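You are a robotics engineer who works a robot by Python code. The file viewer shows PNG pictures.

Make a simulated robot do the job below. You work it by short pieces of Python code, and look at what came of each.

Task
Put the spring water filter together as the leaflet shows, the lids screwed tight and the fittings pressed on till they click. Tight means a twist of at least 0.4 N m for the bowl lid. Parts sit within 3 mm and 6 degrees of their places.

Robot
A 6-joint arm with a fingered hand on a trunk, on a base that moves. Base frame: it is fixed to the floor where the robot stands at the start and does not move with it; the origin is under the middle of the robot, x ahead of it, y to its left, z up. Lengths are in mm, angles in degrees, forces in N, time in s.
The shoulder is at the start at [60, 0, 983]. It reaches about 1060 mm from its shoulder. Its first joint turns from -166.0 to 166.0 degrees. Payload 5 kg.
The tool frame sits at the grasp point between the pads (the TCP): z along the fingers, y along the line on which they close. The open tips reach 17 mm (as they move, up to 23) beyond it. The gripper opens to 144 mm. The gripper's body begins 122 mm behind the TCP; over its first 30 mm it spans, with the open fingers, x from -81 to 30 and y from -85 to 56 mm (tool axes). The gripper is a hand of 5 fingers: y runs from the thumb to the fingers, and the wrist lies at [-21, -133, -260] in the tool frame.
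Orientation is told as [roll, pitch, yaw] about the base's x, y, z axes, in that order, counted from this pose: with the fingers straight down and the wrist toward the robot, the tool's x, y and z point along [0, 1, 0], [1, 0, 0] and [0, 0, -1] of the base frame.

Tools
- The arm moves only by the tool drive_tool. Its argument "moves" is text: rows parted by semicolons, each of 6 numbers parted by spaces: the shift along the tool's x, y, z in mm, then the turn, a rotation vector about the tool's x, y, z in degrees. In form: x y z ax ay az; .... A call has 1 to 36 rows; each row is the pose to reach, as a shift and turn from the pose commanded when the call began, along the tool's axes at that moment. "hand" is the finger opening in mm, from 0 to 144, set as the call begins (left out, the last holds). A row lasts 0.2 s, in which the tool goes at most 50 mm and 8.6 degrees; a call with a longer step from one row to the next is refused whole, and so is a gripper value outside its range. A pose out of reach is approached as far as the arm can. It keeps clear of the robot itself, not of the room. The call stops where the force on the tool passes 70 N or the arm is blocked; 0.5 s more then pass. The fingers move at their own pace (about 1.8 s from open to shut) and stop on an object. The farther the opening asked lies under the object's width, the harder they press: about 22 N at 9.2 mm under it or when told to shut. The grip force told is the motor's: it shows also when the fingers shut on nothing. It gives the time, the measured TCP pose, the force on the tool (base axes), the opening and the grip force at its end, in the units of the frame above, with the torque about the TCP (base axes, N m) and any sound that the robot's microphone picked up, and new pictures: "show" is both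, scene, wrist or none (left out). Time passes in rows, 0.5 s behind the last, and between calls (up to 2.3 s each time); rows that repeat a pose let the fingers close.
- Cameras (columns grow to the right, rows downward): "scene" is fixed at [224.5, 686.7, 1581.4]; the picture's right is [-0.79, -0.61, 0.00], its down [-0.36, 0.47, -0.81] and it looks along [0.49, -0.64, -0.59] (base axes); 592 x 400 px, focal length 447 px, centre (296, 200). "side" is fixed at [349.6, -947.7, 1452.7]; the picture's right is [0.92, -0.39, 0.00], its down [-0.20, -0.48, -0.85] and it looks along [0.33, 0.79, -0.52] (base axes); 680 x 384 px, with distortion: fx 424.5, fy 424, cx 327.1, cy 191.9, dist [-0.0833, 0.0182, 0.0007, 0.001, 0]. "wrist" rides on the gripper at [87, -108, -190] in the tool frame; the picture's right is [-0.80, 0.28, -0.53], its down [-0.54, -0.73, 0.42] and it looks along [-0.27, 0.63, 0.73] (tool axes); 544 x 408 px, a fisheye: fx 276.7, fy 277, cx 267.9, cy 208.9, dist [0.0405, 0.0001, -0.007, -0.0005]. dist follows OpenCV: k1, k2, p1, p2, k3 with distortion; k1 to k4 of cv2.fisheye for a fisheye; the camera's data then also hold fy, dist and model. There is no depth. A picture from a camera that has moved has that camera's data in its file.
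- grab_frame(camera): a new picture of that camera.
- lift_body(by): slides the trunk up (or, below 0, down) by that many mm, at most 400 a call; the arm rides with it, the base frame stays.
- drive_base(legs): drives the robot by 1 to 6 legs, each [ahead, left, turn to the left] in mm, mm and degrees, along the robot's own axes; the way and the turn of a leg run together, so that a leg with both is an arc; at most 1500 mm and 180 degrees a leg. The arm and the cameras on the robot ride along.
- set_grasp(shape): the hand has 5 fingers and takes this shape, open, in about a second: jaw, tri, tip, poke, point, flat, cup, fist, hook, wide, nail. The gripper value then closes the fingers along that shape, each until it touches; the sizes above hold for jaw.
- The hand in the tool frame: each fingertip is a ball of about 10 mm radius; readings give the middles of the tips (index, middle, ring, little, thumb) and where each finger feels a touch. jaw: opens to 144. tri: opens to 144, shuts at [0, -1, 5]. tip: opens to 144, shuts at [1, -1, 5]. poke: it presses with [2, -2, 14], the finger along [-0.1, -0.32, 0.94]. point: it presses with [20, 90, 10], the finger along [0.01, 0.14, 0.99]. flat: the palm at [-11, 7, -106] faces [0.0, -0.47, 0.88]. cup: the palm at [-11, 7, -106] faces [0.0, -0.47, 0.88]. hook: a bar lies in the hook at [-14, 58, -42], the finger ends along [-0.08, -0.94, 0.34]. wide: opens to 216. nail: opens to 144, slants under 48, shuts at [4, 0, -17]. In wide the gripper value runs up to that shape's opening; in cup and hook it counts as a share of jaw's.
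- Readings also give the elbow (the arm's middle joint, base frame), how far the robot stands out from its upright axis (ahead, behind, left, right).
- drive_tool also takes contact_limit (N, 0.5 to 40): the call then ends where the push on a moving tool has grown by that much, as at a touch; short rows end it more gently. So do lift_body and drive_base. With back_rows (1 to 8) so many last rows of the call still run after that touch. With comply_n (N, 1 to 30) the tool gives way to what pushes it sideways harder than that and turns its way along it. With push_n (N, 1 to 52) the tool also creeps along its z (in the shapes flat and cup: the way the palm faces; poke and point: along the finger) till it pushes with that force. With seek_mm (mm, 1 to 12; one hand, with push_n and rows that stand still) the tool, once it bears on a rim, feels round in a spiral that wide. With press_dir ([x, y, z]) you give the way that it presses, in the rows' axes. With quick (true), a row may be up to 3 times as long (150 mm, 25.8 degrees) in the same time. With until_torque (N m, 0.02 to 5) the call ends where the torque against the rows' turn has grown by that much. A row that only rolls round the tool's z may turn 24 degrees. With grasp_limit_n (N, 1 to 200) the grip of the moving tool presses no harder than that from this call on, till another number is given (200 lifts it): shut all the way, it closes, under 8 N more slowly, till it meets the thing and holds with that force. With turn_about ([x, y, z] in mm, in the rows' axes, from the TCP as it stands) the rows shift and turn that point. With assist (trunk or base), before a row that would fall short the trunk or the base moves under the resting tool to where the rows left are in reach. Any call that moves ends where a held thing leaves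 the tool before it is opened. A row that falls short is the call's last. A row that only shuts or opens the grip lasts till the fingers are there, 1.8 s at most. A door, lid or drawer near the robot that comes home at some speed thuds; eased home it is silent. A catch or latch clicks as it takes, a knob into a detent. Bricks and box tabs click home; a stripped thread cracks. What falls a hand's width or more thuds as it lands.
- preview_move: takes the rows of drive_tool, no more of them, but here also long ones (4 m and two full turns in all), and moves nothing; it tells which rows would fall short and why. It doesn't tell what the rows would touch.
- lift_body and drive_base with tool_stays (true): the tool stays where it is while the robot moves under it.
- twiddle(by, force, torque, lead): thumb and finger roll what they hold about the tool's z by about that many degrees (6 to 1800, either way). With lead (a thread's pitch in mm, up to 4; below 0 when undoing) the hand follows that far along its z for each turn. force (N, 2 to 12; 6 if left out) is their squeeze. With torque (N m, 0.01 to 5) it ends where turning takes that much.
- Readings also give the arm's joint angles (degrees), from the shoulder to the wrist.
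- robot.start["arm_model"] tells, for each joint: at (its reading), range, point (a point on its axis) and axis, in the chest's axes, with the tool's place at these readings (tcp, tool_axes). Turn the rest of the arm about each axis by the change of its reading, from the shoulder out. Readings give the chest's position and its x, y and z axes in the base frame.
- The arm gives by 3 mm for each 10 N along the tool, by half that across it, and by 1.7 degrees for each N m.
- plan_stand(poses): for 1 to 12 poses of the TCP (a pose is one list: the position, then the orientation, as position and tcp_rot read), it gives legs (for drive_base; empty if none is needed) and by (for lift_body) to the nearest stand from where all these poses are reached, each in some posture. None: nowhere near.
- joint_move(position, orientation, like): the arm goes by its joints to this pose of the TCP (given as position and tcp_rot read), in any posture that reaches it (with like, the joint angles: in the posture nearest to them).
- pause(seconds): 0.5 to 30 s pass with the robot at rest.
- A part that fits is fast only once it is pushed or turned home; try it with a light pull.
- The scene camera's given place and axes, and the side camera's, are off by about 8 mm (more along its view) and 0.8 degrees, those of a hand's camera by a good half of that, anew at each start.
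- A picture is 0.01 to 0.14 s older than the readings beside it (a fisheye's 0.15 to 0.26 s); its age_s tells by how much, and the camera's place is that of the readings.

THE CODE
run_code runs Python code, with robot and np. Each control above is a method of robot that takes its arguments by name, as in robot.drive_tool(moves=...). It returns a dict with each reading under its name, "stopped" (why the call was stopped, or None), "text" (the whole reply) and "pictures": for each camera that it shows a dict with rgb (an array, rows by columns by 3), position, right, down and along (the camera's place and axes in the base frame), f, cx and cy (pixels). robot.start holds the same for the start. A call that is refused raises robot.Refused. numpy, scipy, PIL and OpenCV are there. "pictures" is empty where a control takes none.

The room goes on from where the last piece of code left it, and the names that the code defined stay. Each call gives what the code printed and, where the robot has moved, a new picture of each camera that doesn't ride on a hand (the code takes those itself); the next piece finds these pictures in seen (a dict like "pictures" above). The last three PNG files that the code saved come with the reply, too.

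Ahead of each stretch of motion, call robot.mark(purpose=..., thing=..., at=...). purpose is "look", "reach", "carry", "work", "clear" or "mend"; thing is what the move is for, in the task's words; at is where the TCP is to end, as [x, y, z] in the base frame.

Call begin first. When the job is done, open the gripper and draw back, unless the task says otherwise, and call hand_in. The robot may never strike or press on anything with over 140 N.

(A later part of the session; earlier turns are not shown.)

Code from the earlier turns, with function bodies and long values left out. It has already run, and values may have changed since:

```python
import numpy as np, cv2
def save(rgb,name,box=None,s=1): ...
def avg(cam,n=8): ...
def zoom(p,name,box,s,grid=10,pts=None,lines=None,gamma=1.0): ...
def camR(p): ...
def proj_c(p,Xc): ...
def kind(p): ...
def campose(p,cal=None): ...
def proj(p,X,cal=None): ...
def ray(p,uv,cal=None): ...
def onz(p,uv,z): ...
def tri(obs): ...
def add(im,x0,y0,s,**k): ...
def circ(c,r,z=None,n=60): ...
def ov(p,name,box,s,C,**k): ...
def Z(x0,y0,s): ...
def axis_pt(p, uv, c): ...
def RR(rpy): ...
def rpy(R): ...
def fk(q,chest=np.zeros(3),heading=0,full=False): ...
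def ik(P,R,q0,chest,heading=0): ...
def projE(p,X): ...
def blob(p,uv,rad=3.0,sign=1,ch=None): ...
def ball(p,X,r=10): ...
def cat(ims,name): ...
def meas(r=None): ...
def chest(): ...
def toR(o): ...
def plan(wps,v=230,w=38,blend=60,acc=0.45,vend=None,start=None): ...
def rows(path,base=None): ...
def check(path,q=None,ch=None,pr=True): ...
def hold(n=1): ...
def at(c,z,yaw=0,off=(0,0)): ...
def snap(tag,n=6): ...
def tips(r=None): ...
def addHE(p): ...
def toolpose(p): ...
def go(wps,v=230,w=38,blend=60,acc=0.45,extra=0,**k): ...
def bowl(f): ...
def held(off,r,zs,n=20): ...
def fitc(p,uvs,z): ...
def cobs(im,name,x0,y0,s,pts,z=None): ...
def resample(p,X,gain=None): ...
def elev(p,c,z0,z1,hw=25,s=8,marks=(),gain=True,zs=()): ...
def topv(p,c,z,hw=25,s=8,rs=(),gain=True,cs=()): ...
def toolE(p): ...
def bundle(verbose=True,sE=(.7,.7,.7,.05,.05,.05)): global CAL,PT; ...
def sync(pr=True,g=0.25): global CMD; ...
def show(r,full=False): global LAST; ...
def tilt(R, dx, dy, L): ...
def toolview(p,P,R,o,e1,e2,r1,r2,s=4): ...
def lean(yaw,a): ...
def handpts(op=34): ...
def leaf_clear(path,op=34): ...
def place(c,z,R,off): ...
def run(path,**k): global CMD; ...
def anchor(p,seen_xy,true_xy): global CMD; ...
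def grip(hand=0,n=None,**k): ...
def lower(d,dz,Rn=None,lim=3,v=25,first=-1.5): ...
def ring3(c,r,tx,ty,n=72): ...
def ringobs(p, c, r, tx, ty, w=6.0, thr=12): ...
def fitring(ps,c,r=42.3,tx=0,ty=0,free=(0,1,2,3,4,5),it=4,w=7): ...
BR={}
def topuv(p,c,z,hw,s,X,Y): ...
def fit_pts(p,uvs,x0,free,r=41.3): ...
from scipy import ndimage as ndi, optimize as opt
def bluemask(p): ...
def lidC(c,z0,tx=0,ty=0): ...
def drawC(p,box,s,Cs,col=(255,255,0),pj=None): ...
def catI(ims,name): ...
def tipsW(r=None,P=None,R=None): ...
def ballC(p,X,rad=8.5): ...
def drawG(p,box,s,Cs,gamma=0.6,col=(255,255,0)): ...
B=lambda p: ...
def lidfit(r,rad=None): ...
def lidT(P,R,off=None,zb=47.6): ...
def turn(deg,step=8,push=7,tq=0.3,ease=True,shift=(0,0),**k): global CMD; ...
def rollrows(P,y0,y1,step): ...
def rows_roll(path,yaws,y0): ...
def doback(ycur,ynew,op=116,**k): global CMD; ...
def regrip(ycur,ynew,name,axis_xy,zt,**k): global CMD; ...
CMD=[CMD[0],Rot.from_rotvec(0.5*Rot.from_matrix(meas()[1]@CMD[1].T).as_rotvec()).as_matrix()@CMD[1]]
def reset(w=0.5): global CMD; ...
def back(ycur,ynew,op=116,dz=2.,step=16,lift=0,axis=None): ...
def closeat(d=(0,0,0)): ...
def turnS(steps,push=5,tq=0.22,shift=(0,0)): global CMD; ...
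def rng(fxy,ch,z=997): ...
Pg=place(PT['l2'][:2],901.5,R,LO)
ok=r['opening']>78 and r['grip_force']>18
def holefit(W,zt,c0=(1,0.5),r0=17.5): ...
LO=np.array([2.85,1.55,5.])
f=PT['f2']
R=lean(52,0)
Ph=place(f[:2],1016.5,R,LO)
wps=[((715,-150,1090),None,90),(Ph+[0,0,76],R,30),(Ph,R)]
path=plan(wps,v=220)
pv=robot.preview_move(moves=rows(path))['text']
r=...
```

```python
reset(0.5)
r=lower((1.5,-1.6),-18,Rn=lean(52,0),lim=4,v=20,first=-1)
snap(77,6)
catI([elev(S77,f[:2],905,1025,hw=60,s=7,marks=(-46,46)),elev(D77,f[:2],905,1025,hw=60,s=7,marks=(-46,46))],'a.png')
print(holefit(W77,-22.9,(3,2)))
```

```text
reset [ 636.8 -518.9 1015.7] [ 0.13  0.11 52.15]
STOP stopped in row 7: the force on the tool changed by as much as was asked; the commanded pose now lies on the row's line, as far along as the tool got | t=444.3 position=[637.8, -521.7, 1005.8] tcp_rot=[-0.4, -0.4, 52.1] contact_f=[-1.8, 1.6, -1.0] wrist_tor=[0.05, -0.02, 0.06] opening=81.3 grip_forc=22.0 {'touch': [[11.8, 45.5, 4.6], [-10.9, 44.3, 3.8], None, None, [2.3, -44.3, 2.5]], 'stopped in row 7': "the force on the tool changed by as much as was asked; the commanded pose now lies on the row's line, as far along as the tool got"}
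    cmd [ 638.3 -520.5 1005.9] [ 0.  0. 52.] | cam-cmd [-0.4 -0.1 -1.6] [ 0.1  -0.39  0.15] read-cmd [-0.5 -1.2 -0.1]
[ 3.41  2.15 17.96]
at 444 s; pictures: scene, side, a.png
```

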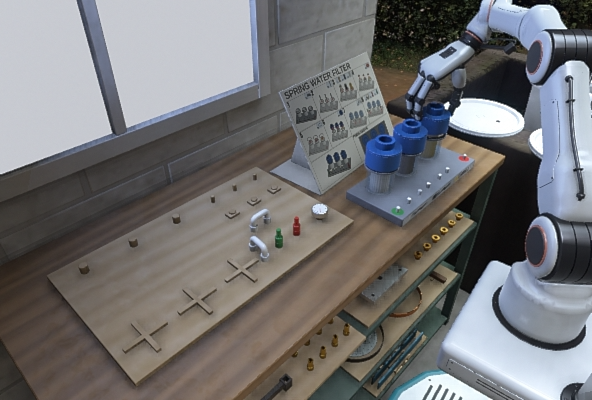

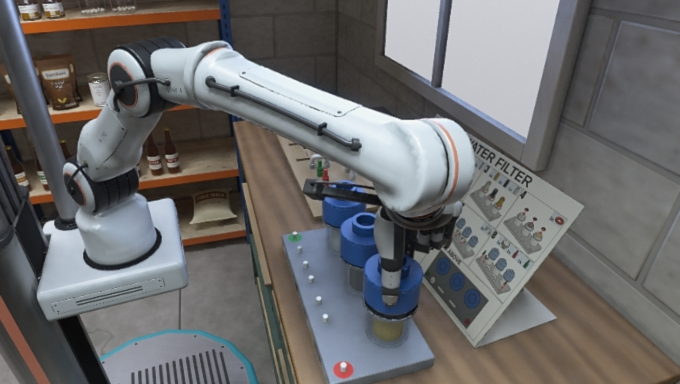

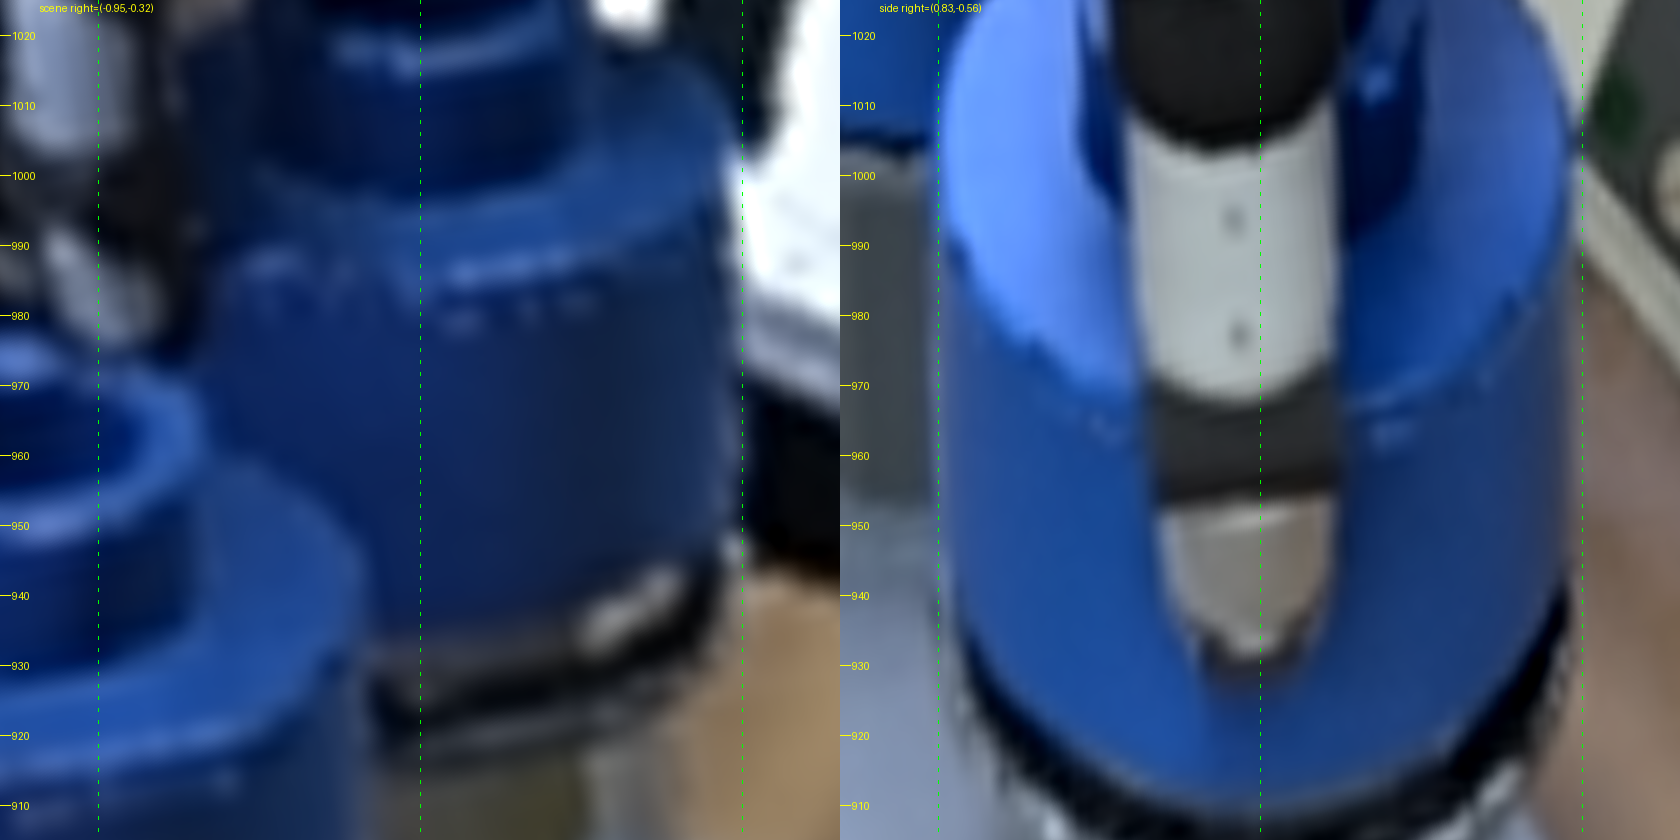

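```python
LO=np.array([2.9,1.6,5.])
robot.mark(purpose='work',thing='third lid',at=[636,-517,1003])
r=turn(230,step=8.3,push=6,tq=0.3,shift=(-0.4,0.4))
print(r['joint angles'],r.get("joints allow a turn about the tool's z of"))
snap(78,4)
catI([elev(S78,f[:2],905,1025,hw=60,s=7,marks=(-46,46)),elev(D78,f[:2],905,1025,hw=60,s=7,marks=(-46,46))],'a.png')
print(holefit(W78,-22.9,(3,2)))
```

```text
ok | t=450.5 position=[637.1, -513.8, 1001.8] tcp_rot=[0.3, -0.3, -177.9] contact_f=[-2.8, 5.1, 6.3] wrist_tor=[0.08, 0.22, 0.04] opening=80.0 grip_forc=22.1 {'touch': [[10.9, 45.7, 3.4], [-10.6, 45.1, 5.8], None, None, [0.1, -42.9, 2.8]]}
    turned 230.0 yaw [  -0.1   -0.1 -178. ] read-cmd [-0.9  0.4  0. ] [-0.39  0.18  0.05] tips [[11.6, 52.2, 5.7], [-12.9, 50.4, 6.1]] [-0.6, -50.3, 4.1]
[35.5, 47.2, 0.0, 47.2, -88.0, 152.4, 74.3] [0.0, -130.0]
[ 2.64  2.44 17.71]
at 451 s; pictures: scene, side, a.png
```

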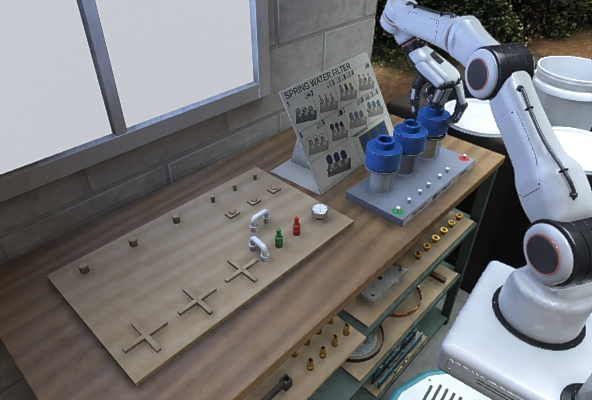

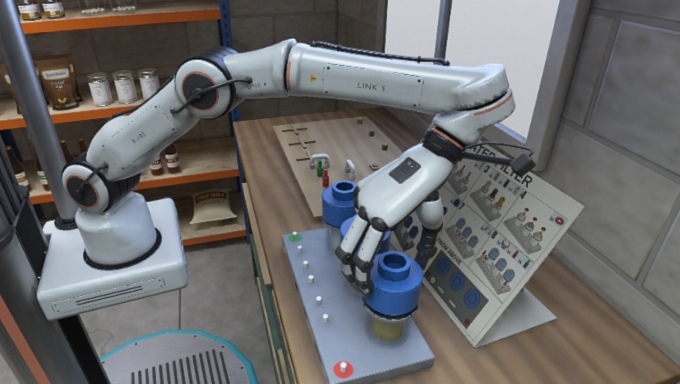

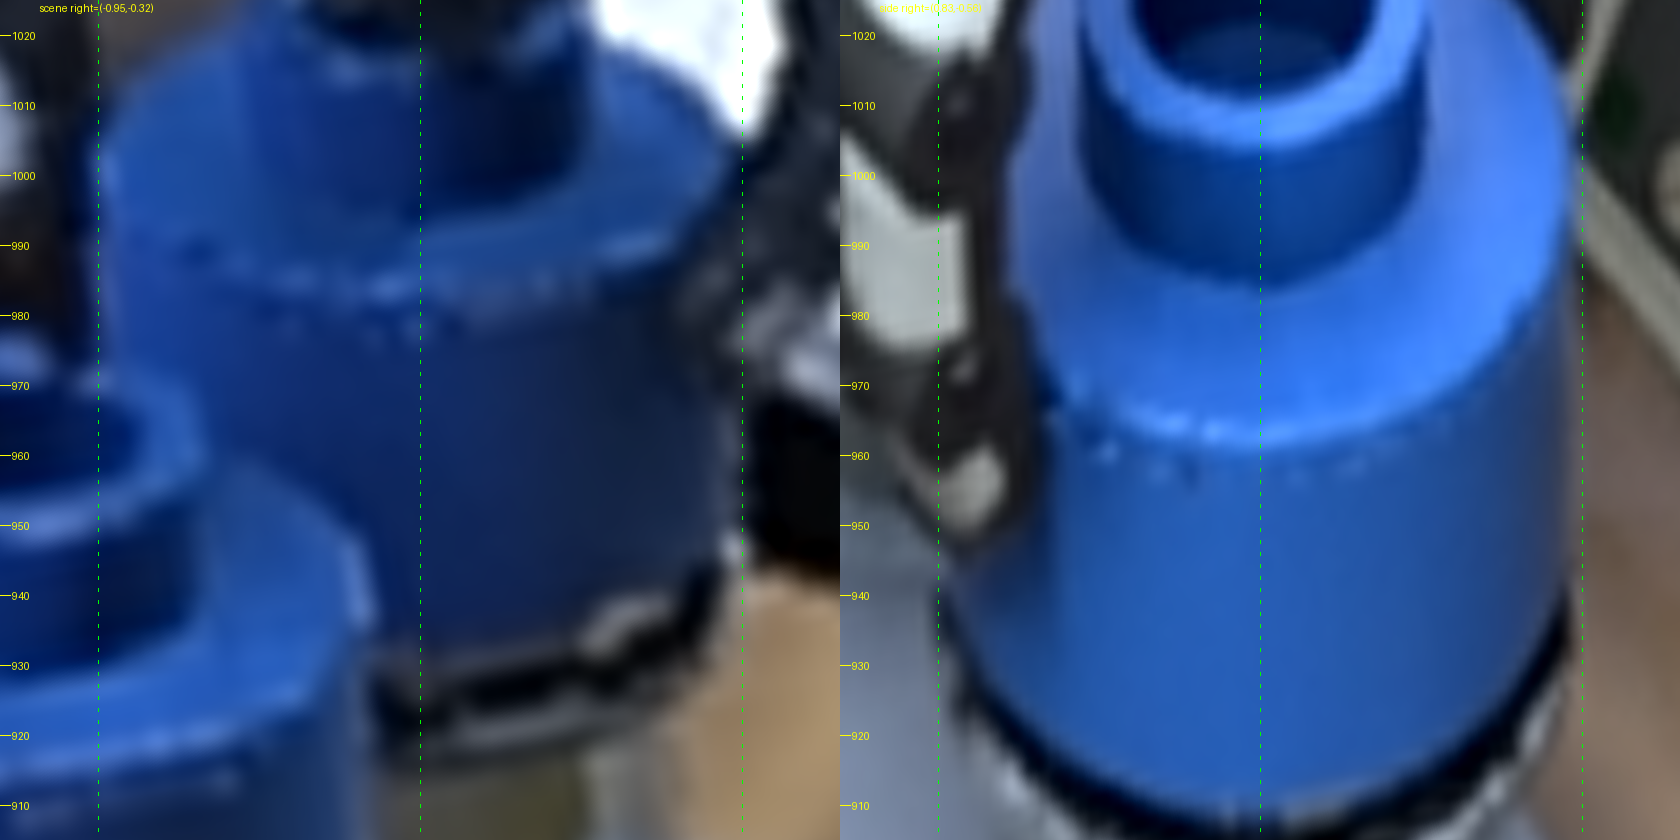

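```python
LO=np.array([1.1,-0.3,5.])
tot=230
for i,(zt,ax) in enumerate([(1001,(635.7,-517.8)),(999,None),(997,None)]):
    r=regrip(-178,52,'third lid',f,zt,dz=4,op=104,lift=24,axis=ax)
    if r['stopped']: break
    W=dict(robot.grab_frame(camera='wrist')['pictures']['wrist']); W['read']=LAST; addHE(W); W['f32']=W['rgb'].astype(float)
    zk=(meas()[0][2]+toolpose(W)[0][2])/2-(1028.3-tot/360*3)
    h=holefit(W,zk,(1,0)); print('    hole',h,'zk %.1f'%zk)
    d=h[:2]-[0.45,0.35]-LO[:2]
    if np.linalg.norm(d)>4: print('off'); break
    robot.mark(purpose='work',thing='third lid',at=[636,-517,zt-2])
    if np.linalg.norm(d)>1.2: r=closeat(CMD[1]@np.array([*(0.7*d),0]))
    else: r=run(hold(3),hand=0)
    r=turn(230,step=8.3,push=5,tq=0.3); 
    if r['stopped']: break
    tot+=230
print(tot)
snap(79,4)
catI([elev(S79,f[:2],905,1025,hw=60,s=7,marks=(-46,46)),elev(D79,f[:2],905,1025,hw=60,s=7,marks=(-46,46))],'a.png')
```

```text
ok | t=457.0 position=[637.4, -519.4, 1003.7] tcp_rot=[0.1, -0.2, 51.5] contact_f=[0.0, 0.4, -0.2] wrist_tor=[0.0, -0.03, 0.01] opening=103.6 grip_forc=0.1 {}
    cmd [ 636.8 -518.2 1003.7] [-0.08 -0.11 52.05] | cam-cmd [ 1.2 -1.8  0.9] [ 0.23  0.08 -0.57] read-cmd [ 0.6 -1.2  0. ]
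    hole [ 2.4   1.33 17.82] zk -22.2
ok | t=458.3 position=[637.0, -518.7, 1004.2] tcp_rot=[0.1, -0.3, 52.0] contact_f=[-0.3, -1.0, 0.2] wrist_tor=[0.06, -0.02, -0.07] opening=83.7 grip_forc=22.4 {'mean force': [0.15, 0.28, 0.08], 'touch': [[11.5, 45.3, 5.3], [-10.7, 44.2, 5.5], None, None, [1.1, -44.9, 3.6]]}
     [[12.1, 51.8, 5.8], [-12.3, 50.4, 5.9]] [-0.1, -52.5, 3.8] [2.8 0. ]
ok | t=464.4 position=[636.5, -515.0, 1000.0] tcp_rot=[0.2, -0.3, -177.9] contact_f=[-0.4, 3.6, 6.3] wrist_tor=[-0.01, 0.05, 0.08] opening=81.0 grip_forc=21.8 {'touch': [[11.3, 45.2, 4.6], [-11.0, 43.2, 5.2], None, None, [0.8, -45.4, 3.2]]}
    turned 230.0 yaw [  -0.1   -0.1 -178. ] read-cmd [1.1 0.6 0. ] [-0.29  0.18  0.05] tips [[12.1, 51.8, 5.8], [-13.3, 50.1, 5.3]] [-0.1, -52.5, 3.8]
ok | t=470.9 position=[636.9, -519.6, 1001.6] tcp_rot=[0.3, -0.1, 51.5] contact_f=[-0.1, -0.2, -0.1] wrist_tor=[0.0, 0.04, -0.01] opening=104.6 grip_forc=0.0 {}
    cmd [ 636.8 -517.2 1001.6] [-0.08 -0.11 52.05] | cam-cmd [ 0.9 -0.2  0. ] [ 0.21  0.17 -0.45] read-cmd [ 0.1 -2.4  0. ]
    hole [ 1.95  0.86 17.51] zk -22.9
ok | t=472.8 position=[637.1, -519.2, 1001.4] tcp_rot=[0.2, -0.2, 51.5] contact_f=[2.0, -0.2, 0.6] wrist_tor=[0.0, -0.02, -0.03] opening=82.6 grip_forc=21.7 {'mean force': [0.7, 0.16, 0.0], 'touch': [[10.1, 46.2, 6.3], [-8.6, 44.9, 5.5], None, None, [0.3, -44.9, 2.9]]}
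ok | t=479.0 position=[635.1, -515.5, 998.5] tcp_rot=[0.1, -0.5, -177.7] contact_f=[-3.6, 6.0, 6.2] wrist_tor=[0.01, 0.02, 0.04] opening=80.9 grip_forc=21.6 {'touch': [[10.9, 44.8, 5.1], [-9.7, 44.6, 6.2], None, None, [0.4, -46.2, 3.0]]}
    turned 230.0 yaw [  -0.1   -0.1 -178. ] read-cmd [-0.3  0.1  0. ] [-0.19  0.39  0.25] tips [[11.4, 51.0, 4.7], [-12.7, 49.5, 5.9]] [0.2, -53.1, 3.7]
ok | t=485.5 position=[636.1, -518.5, 999.3] tcp_rot=[0.7, -0.1, 51.8] contact_f=[0.3, -0.2, -0.5] wrist_tor=[-0.01, -0.03, 0.0] opening=104.3 grip_forc=0.1 {}
    cmd [ 636.8 -517.2  999.3] [-0.08 -0.11 52.05] | cam-cmd [ 0.2 -2.6  0.7] [ 0.29  0.58 -0.28] read-cmd [-0.7 -1.3  0. ]
    hole [ 2.58  0.97 17.71] zk -22.9
ok | t=487.6 position=[635.1, -517.5, 999.9] tcp_rot=[0.7, 0.0, 51.8] contact_f=[1.6, -0.3, 0.8] wrist_tor=[-0.01, 0.01, -0.05] opening=82.2 grip_forc=21.9 {'mean force': [1.26, -0.16, -0.03], 'touch': [[11.1, 43.5, 5.5], [-11.2, 43.7, 5.7], None, None, [-1.6, -46.0, 3.9]]}
     [[13.0, 51.2, 5.4], [-11.6, 50.8, 5.8]] [0.0, -53.4, 4.2] [ 1.5 -0.5]
ok | t=493.8 position=[635.3, -515.9, 995.9] tcp_rot=[-0.1, -0.3, -177.9] contact_f=[1.4, 1.9, 6.0] wrist_tor=[0.0, -0.07, 0.06] opening=81.6 grip_forc=21.5 {'touch': [[10.6, 44.5, 5.6], [-10.7, 44.0, 6.0], None, None, [-1.3, -46.3, 4.2]]}
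    turned 230.0 yaw [  -0.1   -0.1 -178. ] read-cmd [ 0.  -1.2  0. ] [0.01 0.2  0.05] tips [[13.0, 51.2, 5.4], [-11.6, 50.8, 5.8]] [0.0, -53.4, 4.2]
920
at 494 s; pictures: scene, side, a.png
```

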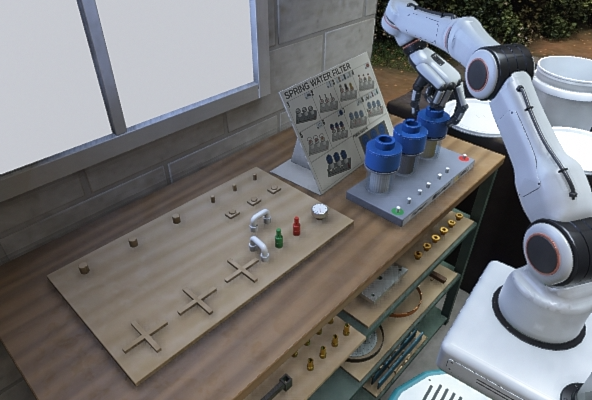

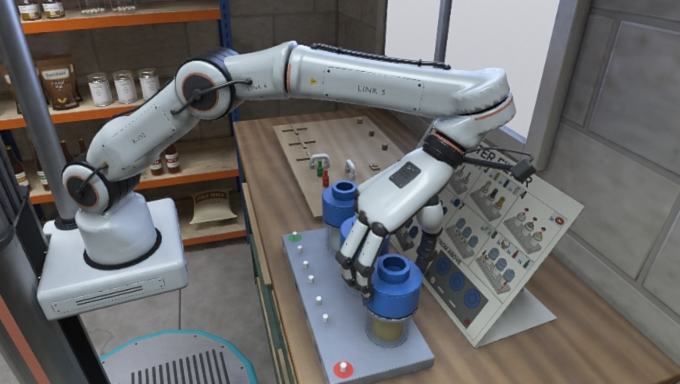

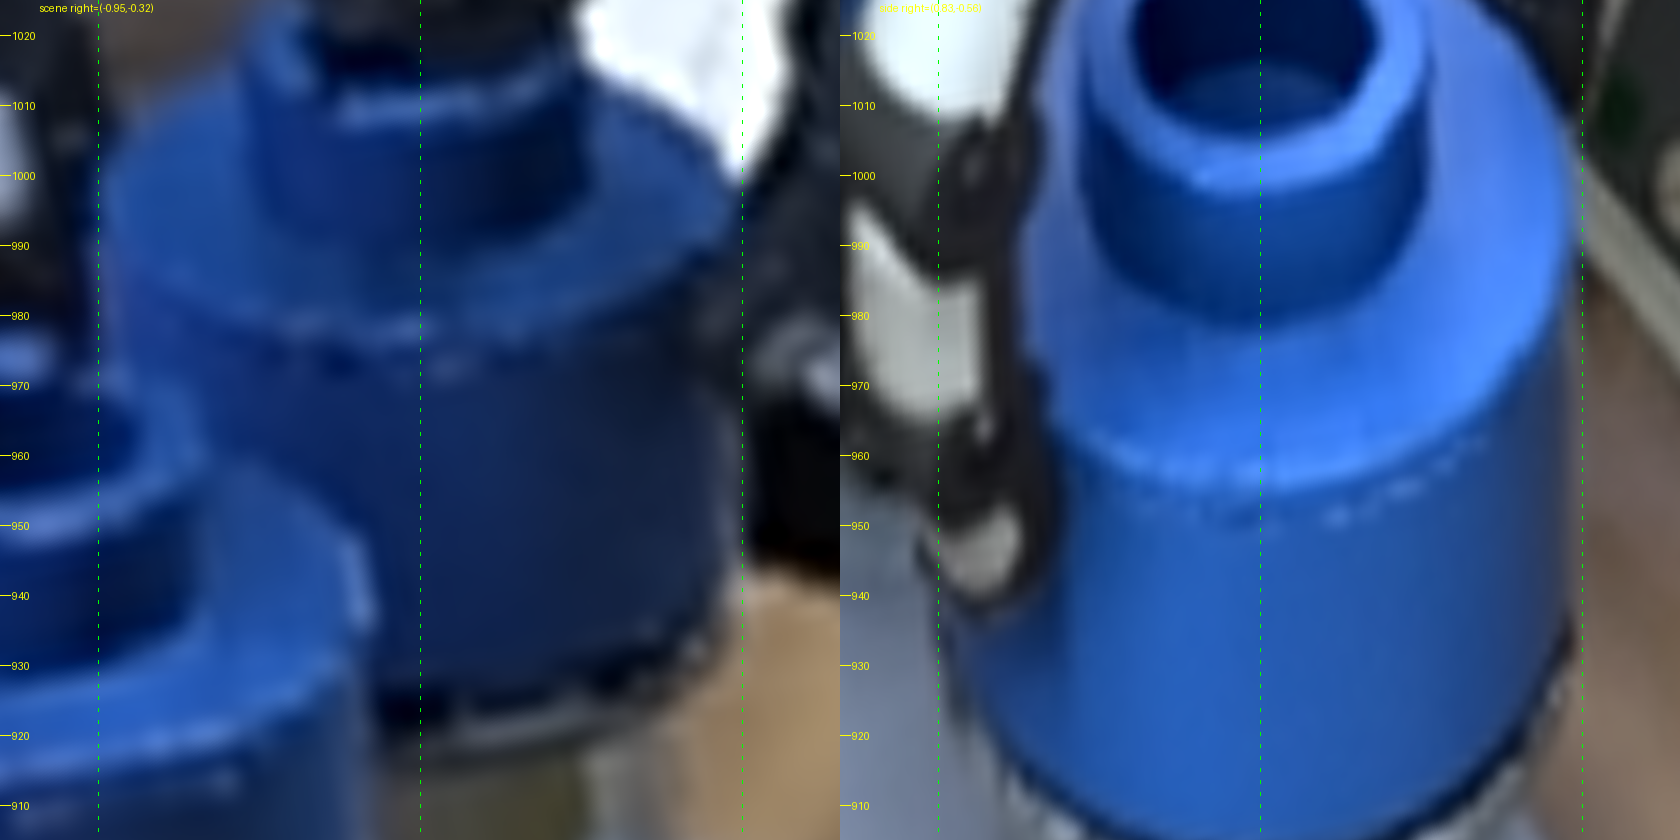

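```python
r=regrip(-178,52,'third lid',f,995,dz=3,op=104,lift=24)
robot.mark(purpose='work',thing='third lid',at=[636,-517,994])
r=run(hold(3),hand=0)
st=[4]+[8.3]*17+[6.5]+[5]*15; print(sum(st),len(st))
r=turnS(st,push=5,tq=0.22)
y=rpy(meas()[1])[2]
if r['stopped'] and 'torque' in r['stopped'] and -145<y<-112:
    r=turnS([1.5]*8,push=None,tq=0.7)
snap(80,6)
catI([elev(S80,f[:2],905,1025,hw=60,s=7,marks=(-46,46)),elev(D80,f[:2],905,1025,hw=60,s=7,marks=(-46,46))],'a.png')
```

```text
ok | t=500.3 position=[635.8, -518.5, 996.1] tcp_rot=[0.6, 0.2, 52.1] contact_f=[0.1, 1.2, -1.0] wrist_tor=[-0.02, 0.0, -0.01] opening=105.3 grip_forc=0.1 {}
    cmd [ 636.7 -516.2  996.1] [-0.08 -0.11 52.05] | cam-cmd [-0.  -1.9 -0.1] [0.15 0.71 0.03] read-cmd [-0.9 -2.3  0. ]
ok | t=502.0 position=[635.9, -518.5, 996.0] tcp_rot=[0.6, 0.4, 52.1] contact_f=[0.6, 0.3, -0.2] wrist_tor=[0.0, 0.03, 0.1] opening=83.0 grip_forc=21.4 {'mean force': [0.2, 0.41, 0.04], 'touch': [[11.4, 44.7, 5.9], [-11.0, 44.3, 5.3], None, None, [1.4, -45.0, 3.8]]}
226.60000000000002 34
STOP stopped in row 26: the torque grew by the amount asked; the commanded pose is now the measured one | t=507.6 position=[635.4, -516.9, 995.9] tcp_rot=[-0.3, -0.1, -126.7] contact_f=[-1.6, 1.0, 0.6] wrist_tor=[0.07, -0.04, 0.11] opening=81.9 grip_forc=21.8 {'touch': [[10.5, 43.8, 6.2], [-11.2, 43.1, 6.2], None, None, [0.5, -46.2, 3.7]], 'stopped in row 26': 'the torque grew by the amount asked; the commanded pose is now the measured one'}
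    turned 178.7
STOP stopped in row 6: the torque grew by the amount asked; the commanded pose is now the measured one | t=510.0 position=[635.4, -516.6, 996.0] tcp_rot=[-0.5, 0.0, -131.4] contact_f=[-3.2, 0.9, 0.4] wrist_tor=[0.04, -0.04, 0.62] opening=81.4 grip_forc=21.7 {'touch': [[10.9, 44.6, 5.7], [-10.9, 43.9, 6.6], None, None, [1.6, -47.0, 3.7]], 'stopped in row 6': 'the torque grew by the amount asked; the commanded pose is now the measured one'}
    turned 4.7
at 510 s; pictures: scene, side, a.png
```

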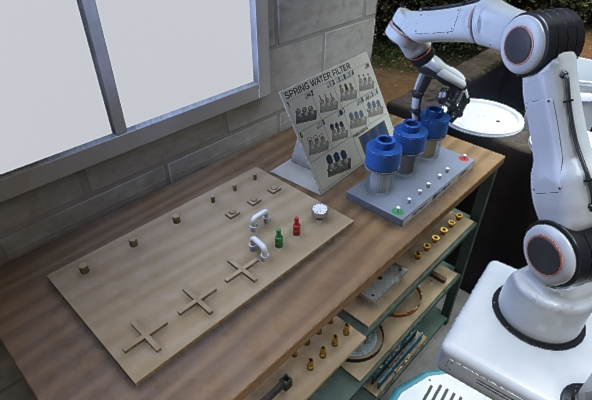

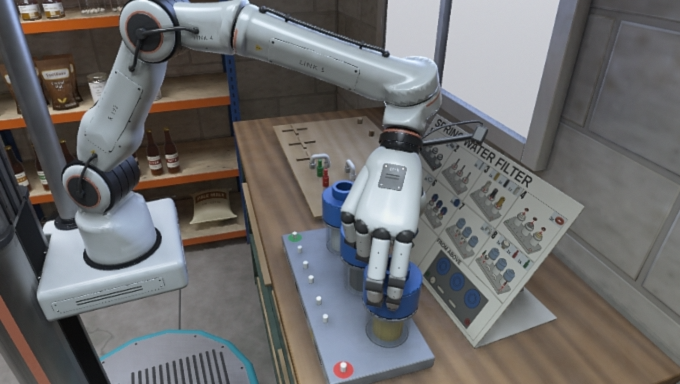

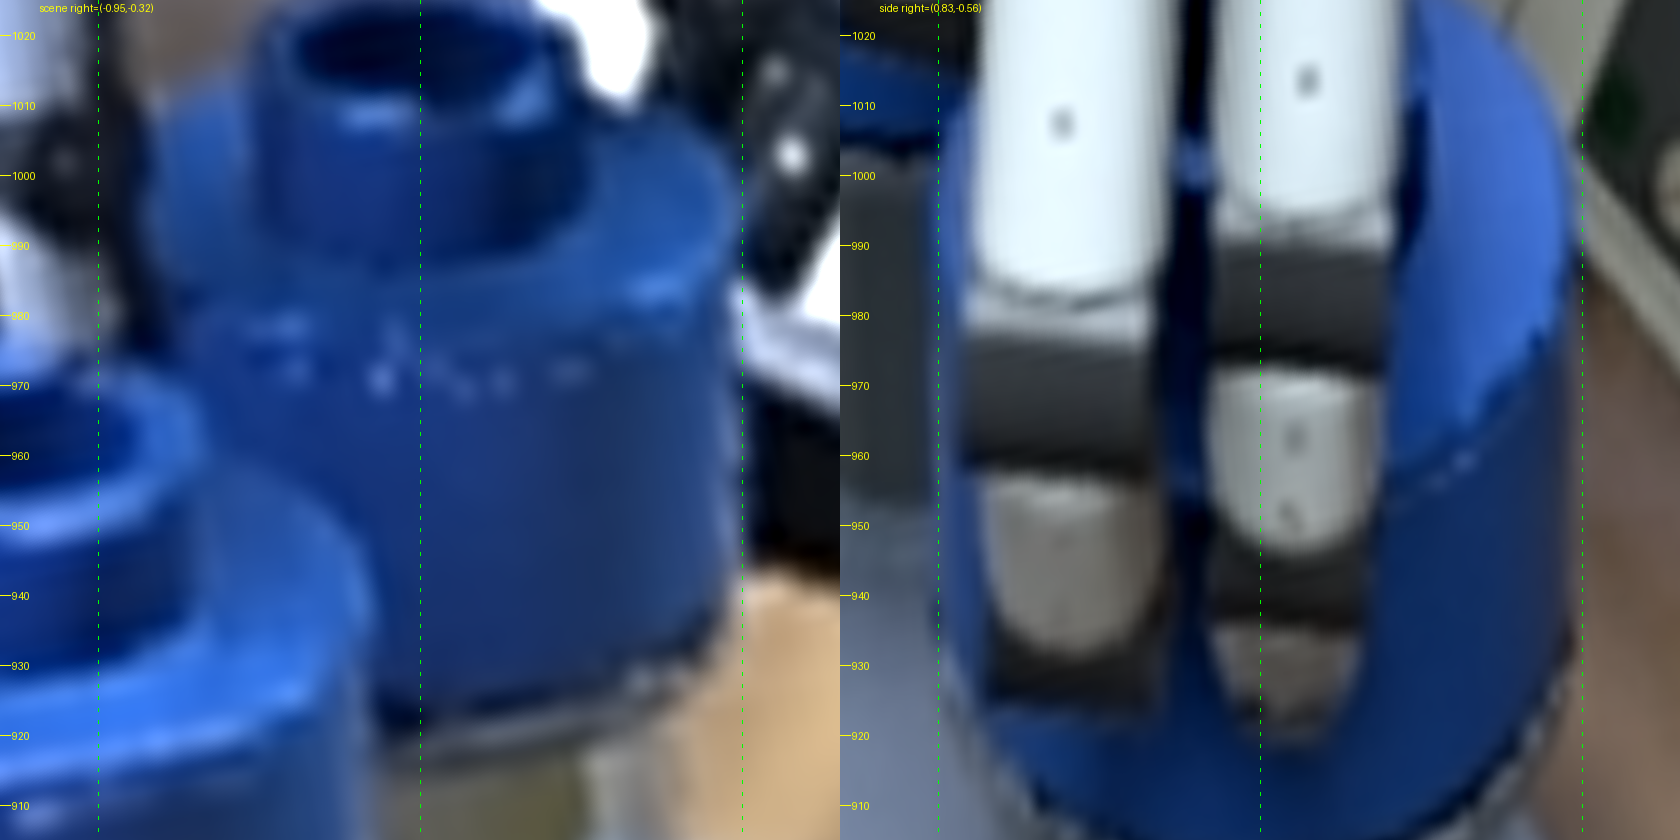

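```python
Ws={k:v for k,v in globals().items() if k[0]=='W' and k[1:].isdigit() and isinstance(v,dict)}
print(BR)
def vis(W,X):
    C=np.array(W['position']); d=X-C; a=np.degrees(np.arccos(d@np.array(W['along'])/np.linalg.norm(d)))
    uv=proj(W,X)[0]; return np.linalg.norm(d),a,uv,np.degrees(np.arcsin(-d[2]/np.linalg.norm(d))),np.degrees(np.arctan2(-d[1],-d[0]))
for nm,X in [('A',np.array([823.6,42.4,880.])),('B',np.array([759.6,120,880.])),('ga',np.array([725.4,-73.5,875.])),('red',np.array([734.4,11.1,880.]))]:
    L=[]
    for k,W in Ws.items():
        d,a,uv,el,az=vis(W,X)
        if a<55 and 10<uv[0]<534 and 10<uv[1]<398 and not (uv[0]>290 and uv[1]>130 and uv[1]<370): L.append((round(d),k,round(el),round(az),uv.round().tolist()))
    print(nm,sorted(L)[:12])
```

```text
{'A0': array([825.62,  65.69, 868.25]), 'A1': array([821.59,  19.06, 866.73]), 'B0': array([737.  , 124.63, 869.51]), 'B1': array([782.18, 115.74, 869.6 ])}
A [(207, 'W27', 62, 50, [241.0, 386.0]), (234, 'W26', 66, 52, [224.0, 379.0]), (262, 'W53', 55, 103, [279.0, 397.0]), (262, 'W54', 55, 103, [279.0, 397.0]), (333, 'W51', 50, 106, [309.0, 380.0]), (333, 'W52', 50, 106, [309.0, 380.0]), (405, 'W75', 62, 147, [244.0, 329.0]), (521, 'W43', 20, 80, [323.0, 74.0]), (526, 'W44', 21, 80, [318.0, 78.0]), (530, 'W42', 23, 80, [315.0, 83.0]), (559, 'W59', 34, -129, [278.0, 127.0]), (562, 'W56', 34, -129, [278.0, 126.0])]
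B [(266, 'W35', 53, 156, [290.0, 330.0]), (372, 'W75', 75, 164, [176.0, 313.0]), (467, 'W43', 23, 70, [343.0, 119.0]), (472, 'W44', 24, 70, [337.0, 122.0]), (477, 'W42', 25, 69, [333.0, 128.0]), (584, 'W59', 32, -117, [246.0, 92.0]), (587, 'W56', 33, -117, [246.0, 91.0]), (596, 'W55', 33, -117, [243.0, 95.0]), (655, 'W68', 29, -116, [171.0, 32.0]), (660, 'W1', 51, -138, [79.0, 134.0]), (662, 'W67', 30, -116, [171.0, 38.0]), (674, 'W70', 28, -114, [217.0, 47.0])]
ga [(299, 'W50', 65, -152, [44.0, 219.0]), (303, 'W11', 73, -149, [29.0, 294.0]), (319, 'W34', 75, -139, [32.0, 300.0]), (320, 'W49', 67, -149, [43.0, 231.0]), (328, 'W57', 77, -127, [39.0, 327.0]), (330, 'W32', 40, 24, [359.0, 381.0]), (332, 'W20', 65, -151, [51.0, 231.0]), (333, 'W33', 75, -138, [33.0, 302.0]), (337, 'W10', 75, -150, [35.0, 299.0]), (358, 'W22', 32, 60, [402.0, 389.0]), (358, 'W23', 32, 60, [402.0, 389.0]), (376, 'W21', 36, 60, [383.0, 390.0])]
red [(389, 'W75', 67, 117, [213.0, 389.0]), (496, 'W59', 39, -121, [240.0, 127.0]), (500, 'W56', 39, -121, [240.0, 127.0]), (509, 'W55', 40, -121, [237.0, 131.0]), (546, 'W46', 20, 96, [462.0, 375.0]), (552, 'W45', 21, 96, [454.0, 377.0]), (563, 'W68', 34, -119, [173.0, 62.0]), (570, 'W67', 35, -119, [173.0, 68.0]), (571, 'W43', 18, 71, [356.0, 101.0]), (575, 'W44', 19, 71, [351.0, 104.0]), (579, 'W70', 33, -117, [214.0, 75.0]), (580, 'W42', 21, 71, [348.0, 109.0])]
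at 510 s; pictures: none, as the robot has not moved
```

```python
def crop3(W,X,hw=45,s=6,Cs=(),gamma=0.9):
    uv=proj(W,np.array(X,float))[0].round().astype(int)
    return drawG(W,(uv[0]-hw,uv[1]-hw,uv[0]+hw,uv[1]+hw),s,Cs,gamma=gamma)
A=[823.6,42.4,878.];Bc=[759.6,120,878.]
catI([crop3(W27,A,50,6),crop3(W26,A,50,6),crop3(W53,A,50,6)],'a.png')
catI([crop3(W52,A,40,7),crop3(W75,A,35,8),crop3(W35,Bc,45,7)],'b.png')
catI([crop3(W43,A,25,12),crop3(W43,Bc,25,12),crop3(W75,Bc,35,8)],'c.png')
```

```text
at 510 s; pictures: a.png, b.png, c.png
```

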